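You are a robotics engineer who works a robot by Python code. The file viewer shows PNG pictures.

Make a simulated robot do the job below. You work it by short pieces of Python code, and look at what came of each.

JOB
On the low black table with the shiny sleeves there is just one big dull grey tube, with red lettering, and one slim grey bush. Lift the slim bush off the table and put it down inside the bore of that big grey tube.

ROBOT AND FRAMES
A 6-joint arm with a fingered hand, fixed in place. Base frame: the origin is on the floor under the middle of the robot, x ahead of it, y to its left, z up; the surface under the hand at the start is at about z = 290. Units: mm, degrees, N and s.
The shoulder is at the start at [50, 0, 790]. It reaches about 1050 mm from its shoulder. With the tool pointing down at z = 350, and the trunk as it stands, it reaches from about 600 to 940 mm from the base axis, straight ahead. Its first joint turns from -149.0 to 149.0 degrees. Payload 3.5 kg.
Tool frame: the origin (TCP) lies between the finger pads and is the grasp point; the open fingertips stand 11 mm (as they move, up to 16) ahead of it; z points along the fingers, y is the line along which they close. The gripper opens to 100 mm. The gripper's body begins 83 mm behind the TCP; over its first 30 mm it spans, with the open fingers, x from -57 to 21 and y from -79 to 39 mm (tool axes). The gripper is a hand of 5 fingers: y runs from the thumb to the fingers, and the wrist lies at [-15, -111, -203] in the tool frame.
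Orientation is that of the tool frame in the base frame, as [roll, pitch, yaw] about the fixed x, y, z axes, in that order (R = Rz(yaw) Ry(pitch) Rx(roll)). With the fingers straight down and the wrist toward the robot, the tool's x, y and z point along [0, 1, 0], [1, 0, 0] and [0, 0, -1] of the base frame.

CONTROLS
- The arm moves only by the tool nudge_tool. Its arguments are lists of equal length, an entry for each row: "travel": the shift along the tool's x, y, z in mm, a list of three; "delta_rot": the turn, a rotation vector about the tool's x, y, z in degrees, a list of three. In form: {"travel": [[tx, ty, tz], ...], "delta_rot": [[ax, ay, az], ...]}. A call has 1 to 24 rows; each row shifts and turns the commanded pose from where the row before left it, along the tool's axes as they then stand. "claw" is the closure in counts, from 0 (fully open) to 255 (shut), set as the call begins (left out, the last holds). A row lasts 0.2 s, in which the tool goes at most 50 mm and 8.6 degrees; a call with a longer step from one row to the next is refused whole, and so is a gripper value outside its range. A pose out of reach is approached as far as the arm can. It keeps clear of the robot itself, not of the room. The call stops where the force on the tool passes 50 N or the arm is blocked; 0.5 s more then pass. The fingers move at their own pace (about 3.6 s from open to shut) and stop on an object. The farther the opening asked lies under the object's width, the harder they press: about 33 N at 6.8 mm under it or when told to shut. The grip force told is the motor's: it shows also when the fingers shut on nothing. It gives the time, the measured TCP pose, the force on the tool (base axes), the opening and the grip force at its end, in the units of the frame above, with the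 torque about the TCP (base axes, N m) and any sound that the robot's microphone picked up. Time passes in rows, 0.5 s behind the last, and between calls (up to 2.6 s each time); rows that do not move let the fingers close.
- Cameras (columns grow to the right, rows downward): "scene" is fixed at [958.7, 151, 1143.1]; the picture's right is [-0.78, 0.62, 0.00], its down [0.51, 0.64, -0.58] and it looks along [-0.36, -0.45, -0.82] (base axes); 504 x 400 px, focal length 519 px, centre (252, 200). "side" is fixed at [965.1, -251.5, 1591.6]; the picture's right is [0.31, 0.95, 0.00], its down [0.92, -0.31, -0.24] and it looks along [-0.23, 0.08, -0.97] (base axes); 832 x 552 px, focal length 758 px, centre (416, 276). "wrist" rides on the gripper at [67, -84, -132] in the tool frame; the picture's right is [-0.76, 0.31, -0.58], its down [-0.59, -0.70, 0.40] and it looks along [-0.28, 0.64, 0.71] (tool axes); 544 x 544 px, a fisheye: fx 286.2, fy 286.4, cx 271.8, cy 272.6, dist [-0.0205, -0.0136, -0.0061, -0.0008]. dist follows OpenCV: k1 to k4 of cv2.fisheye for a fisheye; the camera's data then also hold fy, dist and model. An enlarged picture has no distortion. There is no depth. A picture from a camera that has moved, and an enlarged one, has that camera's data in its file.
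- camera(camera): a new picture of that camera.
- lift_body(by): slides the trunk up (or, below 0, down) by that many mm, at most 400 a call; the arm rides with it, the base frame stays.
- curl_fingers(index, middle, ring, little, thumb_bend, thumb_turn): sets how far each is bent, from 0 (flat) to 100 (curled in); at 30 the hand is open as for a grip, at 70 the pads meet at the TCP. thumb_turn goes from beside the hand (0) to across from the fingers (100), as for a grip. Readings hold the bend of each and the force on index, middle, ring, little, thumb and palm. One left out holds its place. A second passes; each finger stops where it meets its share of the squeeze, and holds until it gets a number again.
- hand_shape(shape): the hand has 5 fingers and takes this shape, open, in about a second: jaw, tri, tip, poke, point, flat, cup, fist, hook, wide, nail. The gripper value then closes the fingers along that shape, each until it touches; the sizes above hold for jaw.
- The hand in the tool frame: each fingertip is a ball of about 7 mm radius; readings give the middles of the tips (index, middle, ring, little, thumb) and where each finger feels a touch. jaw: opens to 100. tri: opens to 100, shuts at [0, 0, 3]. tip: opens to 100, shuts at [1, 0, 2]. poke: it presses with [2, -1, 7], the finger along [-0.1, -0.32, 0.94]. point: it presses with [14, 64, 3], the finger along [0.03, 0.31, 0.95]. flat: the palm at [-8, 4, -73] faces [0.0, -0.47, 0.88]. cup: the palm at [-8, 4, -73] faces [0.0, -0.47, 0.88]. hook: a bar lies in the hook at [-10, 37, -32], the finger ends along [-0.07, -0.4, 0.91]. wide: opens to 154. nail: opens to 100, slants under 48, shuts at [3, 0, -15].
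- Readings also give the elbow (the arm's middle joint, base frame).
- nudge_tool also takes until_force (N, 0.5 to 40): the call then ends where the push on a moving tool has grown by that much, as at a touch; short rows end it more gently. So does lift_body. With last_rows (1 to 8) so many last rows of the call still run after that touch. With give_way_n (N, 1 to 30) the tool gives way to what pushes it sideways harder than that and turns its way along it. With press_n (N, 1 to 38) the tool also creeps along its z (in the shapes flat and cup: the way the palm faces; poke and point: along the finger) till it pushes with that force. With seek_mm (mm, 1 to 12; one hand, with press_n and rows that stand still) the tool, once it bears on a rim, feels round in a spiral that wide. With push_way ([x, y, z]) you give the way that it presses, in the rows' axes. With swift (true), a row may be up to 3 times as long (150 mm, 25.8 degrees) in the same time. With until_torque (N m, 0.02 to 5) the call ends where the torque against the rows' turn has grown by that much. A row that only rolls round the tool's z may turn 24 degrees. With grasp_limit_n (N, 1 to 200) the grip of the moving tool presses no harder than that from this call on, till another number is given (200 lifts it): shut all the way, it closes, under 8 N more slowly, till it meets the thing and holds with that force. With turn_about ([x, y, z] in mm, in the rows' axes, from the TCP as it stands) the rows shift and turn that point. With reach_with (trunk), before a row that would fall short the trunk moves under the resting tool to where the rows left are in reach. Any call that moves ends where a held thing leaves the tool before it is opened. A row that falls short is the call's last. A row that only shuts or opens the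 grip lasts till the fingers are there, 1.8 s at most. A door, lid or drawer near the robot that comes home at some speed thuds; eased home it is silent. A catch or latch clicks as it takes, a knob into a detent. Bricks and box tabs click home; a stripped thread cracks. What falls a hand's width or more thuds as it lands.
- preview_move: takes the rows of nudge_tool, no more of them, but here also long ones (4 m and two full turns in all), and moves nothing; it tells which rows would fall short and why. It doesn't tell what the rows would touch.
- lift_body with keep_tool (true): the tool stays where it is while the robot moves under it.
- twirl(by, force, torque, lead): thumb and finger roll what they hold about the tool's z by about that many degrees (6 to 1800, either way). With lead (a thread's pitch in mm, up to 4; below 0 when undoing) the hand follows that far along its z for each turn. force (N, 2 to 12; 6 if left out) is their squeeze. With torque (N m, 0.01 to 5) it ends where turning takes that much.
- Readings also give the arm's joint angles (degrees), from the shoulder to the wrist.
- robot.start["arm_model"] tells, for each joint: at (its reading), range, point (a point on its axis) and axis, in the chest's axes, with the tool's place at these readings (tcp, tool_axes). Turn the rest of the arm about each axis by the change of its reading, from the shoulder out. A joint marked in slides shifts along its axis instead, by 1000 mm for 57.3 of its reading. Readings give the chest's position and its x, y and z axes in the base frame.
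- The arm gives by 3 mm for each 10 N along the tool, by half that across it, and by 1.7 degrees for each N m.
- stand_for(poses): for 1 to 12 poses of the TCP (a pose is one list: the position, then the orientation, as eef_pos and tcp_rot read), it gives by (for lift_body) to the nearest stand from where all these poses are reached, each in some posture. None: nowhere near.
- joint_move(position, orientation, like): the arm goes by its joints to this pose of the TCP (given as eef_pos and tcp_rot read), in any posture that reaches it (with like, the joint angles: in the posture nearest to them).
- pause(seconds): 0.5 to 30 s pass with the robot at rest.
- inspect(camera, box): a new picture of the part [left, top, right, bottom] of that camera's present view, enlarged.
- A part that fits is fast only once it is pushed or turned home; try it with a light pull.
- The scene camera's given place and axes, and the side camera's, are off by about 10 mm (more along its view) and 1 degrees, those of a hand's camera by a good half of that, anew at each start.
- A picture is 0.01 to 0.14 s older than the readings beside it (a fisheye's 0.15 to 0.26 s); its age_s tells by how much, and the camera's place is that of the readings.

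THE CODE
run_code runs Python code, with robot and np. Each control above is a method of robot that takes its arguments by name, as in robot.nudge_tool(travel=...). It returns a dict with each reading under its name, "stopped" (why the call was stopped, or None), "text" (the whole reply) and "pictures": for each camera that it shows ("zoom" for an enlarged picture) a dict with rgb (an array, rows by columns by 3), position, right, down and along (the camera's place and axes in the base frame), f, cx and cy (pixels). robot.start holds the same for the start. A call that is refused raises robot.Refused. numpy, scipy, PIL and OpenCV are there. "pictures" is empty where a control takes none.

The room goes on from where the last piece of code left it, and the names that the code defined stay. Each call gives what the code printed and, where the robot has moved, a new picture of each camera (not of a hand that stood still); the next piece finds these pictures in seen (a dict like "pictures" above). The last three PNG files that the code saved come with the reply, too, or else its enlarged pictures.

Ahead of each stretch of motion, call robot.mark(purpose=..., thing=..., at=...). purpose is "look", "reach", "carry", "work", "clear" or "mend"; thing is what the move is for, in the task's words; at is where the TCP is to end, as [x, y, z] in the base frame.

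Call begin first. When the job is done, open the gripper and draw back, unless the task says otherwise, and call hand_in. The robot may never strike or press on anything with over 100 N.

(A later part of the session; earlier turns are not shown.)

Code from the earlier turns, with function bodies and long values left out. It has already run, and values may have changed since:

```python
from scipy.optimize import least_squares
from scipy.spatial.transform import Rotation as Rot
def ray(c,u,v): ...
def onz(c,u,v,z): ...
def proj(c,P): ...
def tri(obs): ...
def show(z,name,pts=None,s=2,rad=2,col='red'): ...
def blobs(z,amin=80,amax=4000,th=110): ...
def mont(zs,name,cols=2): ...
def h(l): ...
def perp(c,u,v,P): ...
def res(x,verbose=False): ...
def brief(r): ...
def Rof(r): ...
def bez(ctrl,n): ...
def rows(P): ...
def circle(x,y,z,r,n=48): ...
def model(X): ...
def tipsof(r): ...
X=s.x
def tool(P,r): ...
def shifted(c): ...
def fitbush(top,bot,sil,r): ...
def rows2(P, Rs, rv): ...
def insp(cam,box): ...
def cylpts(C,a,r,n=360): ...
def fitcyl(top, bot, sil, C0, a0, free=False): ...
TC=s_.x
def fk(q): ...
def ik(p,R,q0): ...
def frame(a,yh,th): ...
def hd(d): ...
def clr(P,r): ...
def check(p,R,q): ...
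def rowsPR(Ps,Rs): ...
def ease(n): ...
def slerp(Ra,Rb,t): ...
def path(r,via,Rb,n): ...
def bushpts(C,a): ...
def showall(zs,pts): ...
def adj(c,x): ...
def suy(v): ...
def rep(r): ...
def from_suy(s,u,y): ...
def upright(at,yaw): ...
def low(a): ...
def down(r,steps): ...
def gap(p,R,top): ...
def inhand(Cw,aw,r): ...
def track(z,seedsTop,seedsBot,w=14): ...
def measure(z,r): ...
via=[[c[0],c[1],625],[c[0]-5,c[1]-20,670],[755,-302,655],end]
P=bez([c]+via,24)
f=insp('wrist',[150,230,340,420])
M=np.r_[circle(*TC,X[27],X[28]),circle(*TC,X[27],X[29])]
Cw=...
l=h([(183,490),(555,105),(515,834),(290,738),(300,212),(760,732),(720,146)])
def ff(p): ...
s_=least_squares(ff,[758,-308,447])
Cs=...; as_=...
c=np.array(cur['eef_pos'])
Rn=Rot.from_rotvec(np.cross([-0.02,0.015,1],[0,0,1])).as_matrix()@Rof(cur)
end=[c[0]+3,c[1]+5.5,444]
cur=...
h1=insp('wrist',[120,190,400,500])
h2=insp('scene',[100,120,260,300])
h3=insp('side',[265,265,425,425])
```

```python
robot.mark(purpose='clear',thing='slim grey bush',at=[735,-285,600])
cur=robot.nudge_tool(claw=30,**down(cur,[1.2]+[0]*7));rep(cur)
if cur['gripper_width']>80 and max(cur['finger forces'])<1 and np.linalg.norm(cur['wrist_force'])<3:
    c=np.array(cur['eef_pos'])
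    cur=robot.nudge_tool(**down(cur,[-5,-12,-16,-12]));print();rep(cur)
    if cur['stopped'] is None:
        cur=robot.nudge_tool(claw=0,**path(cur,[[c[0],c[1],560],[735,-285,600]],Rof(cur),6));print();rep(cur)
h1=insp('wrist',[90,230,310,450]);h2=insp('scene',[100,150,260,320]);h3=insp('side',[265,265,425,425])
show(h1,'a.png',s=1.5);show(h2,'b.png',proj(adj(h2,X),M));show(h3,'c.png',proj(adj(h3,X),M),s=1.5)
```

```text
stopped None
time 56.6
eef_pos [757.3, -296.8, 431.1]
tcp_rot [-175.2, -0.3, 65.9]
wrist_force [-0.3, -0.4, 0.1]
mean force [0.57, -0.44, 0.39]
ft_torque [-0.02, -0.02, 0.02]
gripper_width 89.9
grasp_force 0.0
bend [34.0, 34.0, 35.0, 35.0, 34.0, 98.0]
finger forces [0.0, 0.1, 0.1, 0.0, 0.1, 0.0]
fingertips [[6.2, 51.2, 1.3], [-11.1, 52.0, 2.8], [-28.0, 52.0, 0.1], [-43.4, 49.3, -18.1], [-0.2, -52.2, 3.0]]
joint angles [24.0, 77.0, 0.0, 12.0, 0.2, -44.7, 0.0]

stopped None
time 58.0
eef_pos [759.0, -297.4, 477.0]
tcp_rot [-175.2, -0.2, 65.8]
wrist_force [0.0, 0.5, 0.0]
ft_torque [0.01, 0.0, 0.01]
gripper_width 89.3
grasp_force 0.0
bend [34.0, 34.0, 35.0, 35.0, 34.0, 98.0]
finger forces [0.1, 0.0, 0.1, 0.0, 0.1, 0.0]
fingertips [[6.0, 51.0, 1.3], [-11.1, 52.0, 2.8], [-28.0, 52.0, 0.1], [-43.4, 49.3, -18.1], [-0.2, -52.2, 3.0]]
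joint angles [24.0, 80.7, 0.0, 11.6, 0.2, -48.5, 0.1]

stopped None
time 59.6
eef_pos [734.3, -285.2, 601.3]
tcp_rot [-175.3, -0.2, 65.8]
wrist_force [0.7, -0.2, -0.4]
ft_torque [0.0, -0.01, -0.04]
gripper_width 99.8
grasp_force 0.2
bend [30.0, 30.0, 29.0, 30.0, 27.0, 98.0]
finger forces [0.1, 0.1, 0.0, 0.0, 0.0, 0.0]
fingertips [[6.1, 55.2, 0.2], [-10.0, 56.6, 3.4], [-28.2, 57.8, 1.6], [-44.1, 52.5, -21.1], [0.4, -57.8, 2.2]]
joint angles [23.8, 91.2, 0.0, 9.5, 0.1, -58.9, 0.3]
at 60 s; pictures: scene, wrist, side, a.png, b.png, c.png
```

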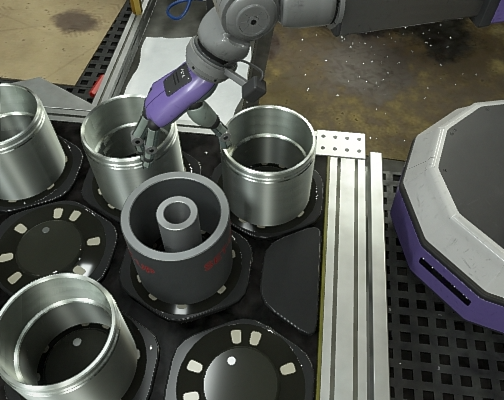

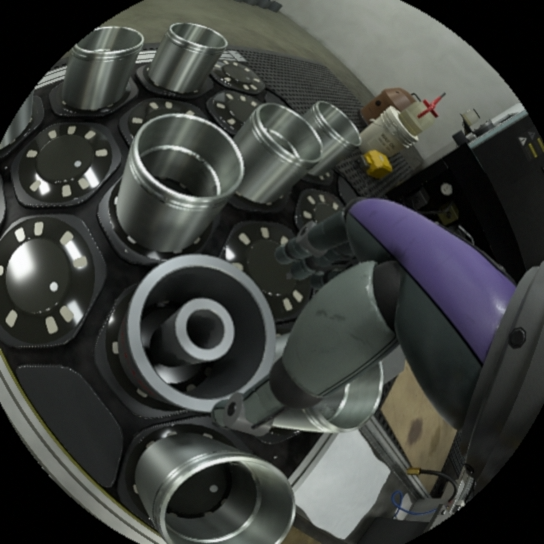

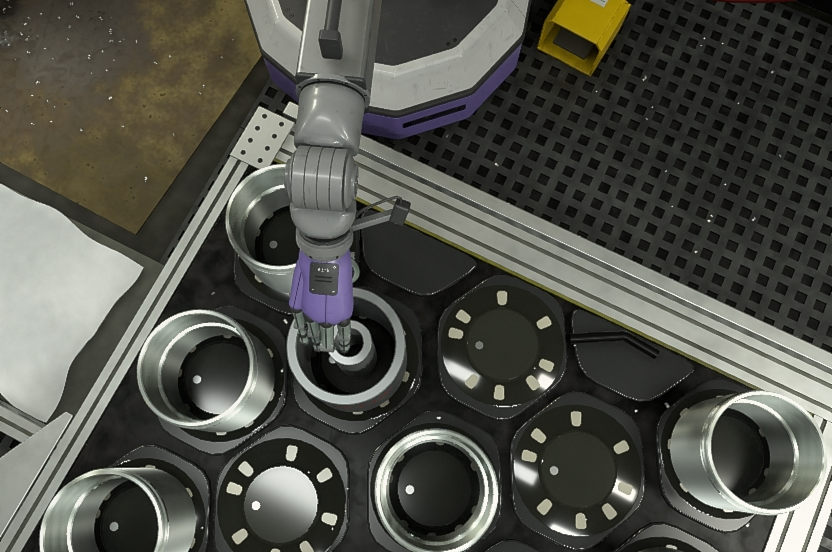

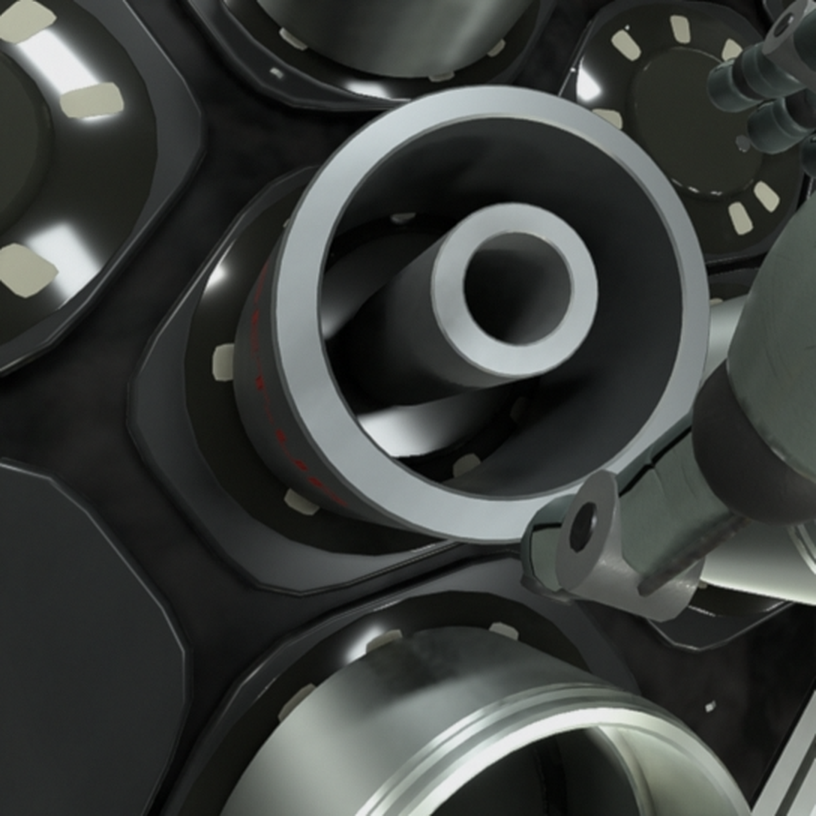

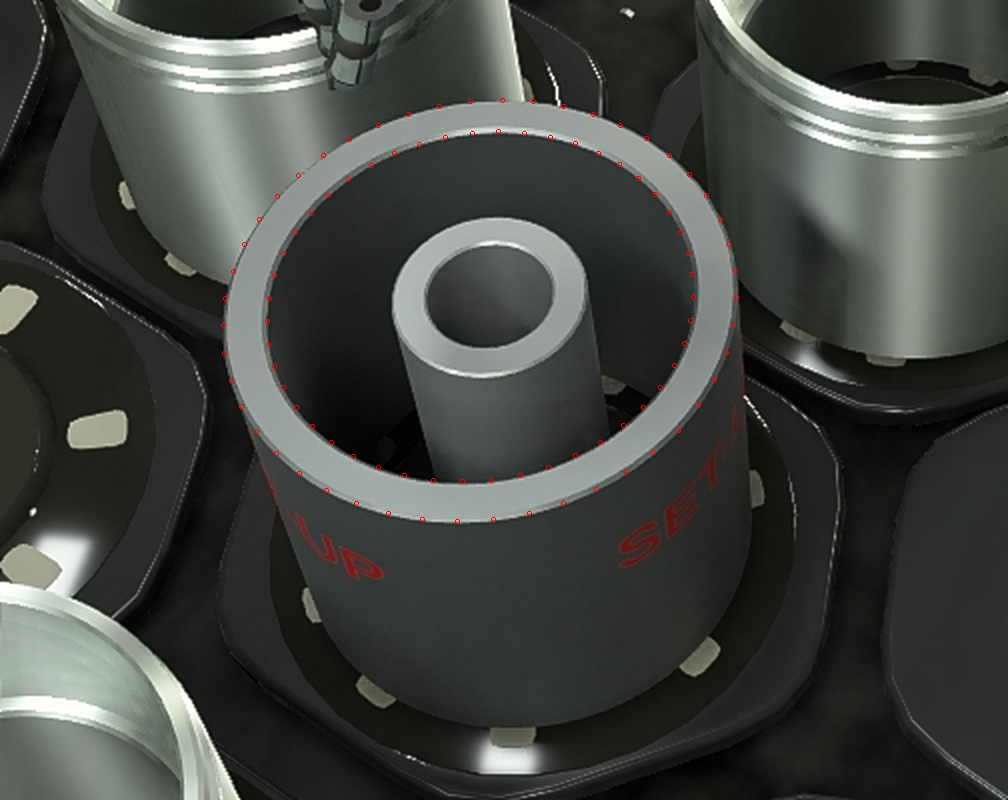

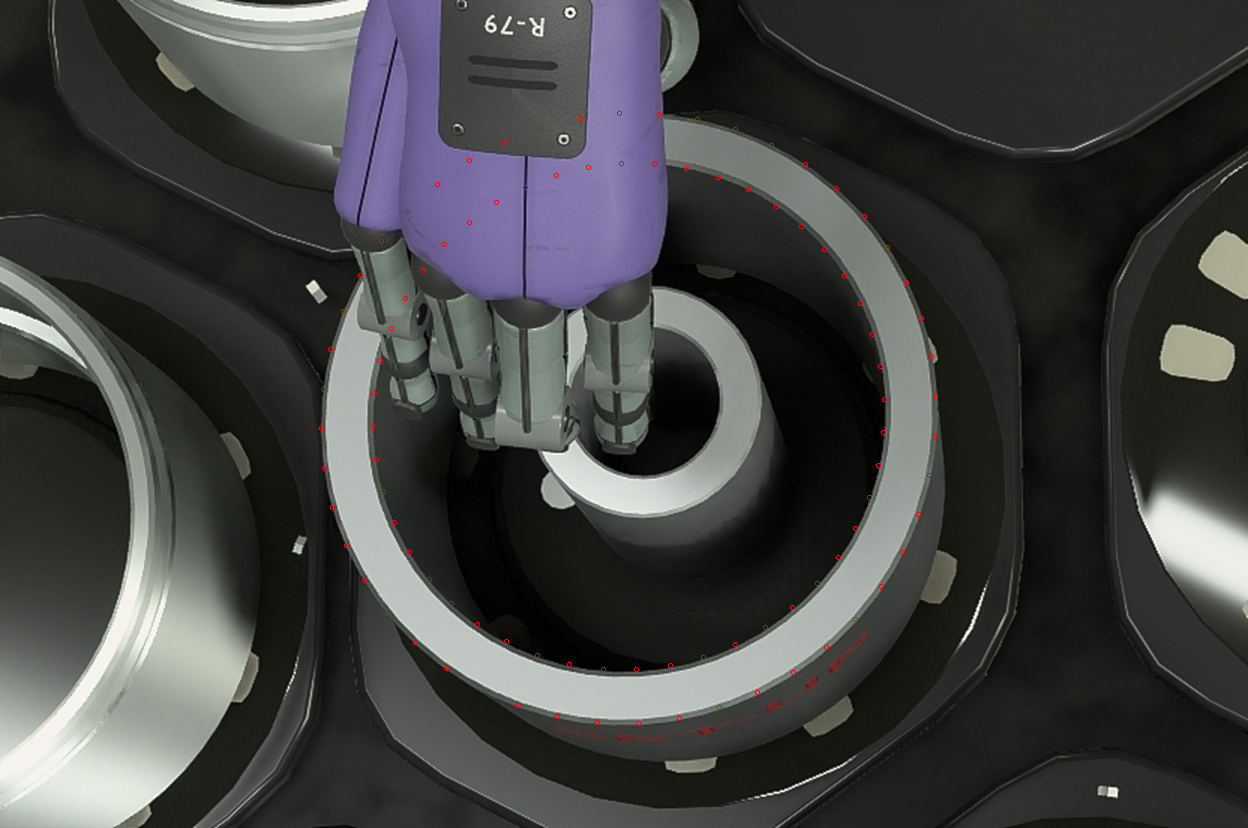

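Request:
hand_in()

```text
Handed in.
```

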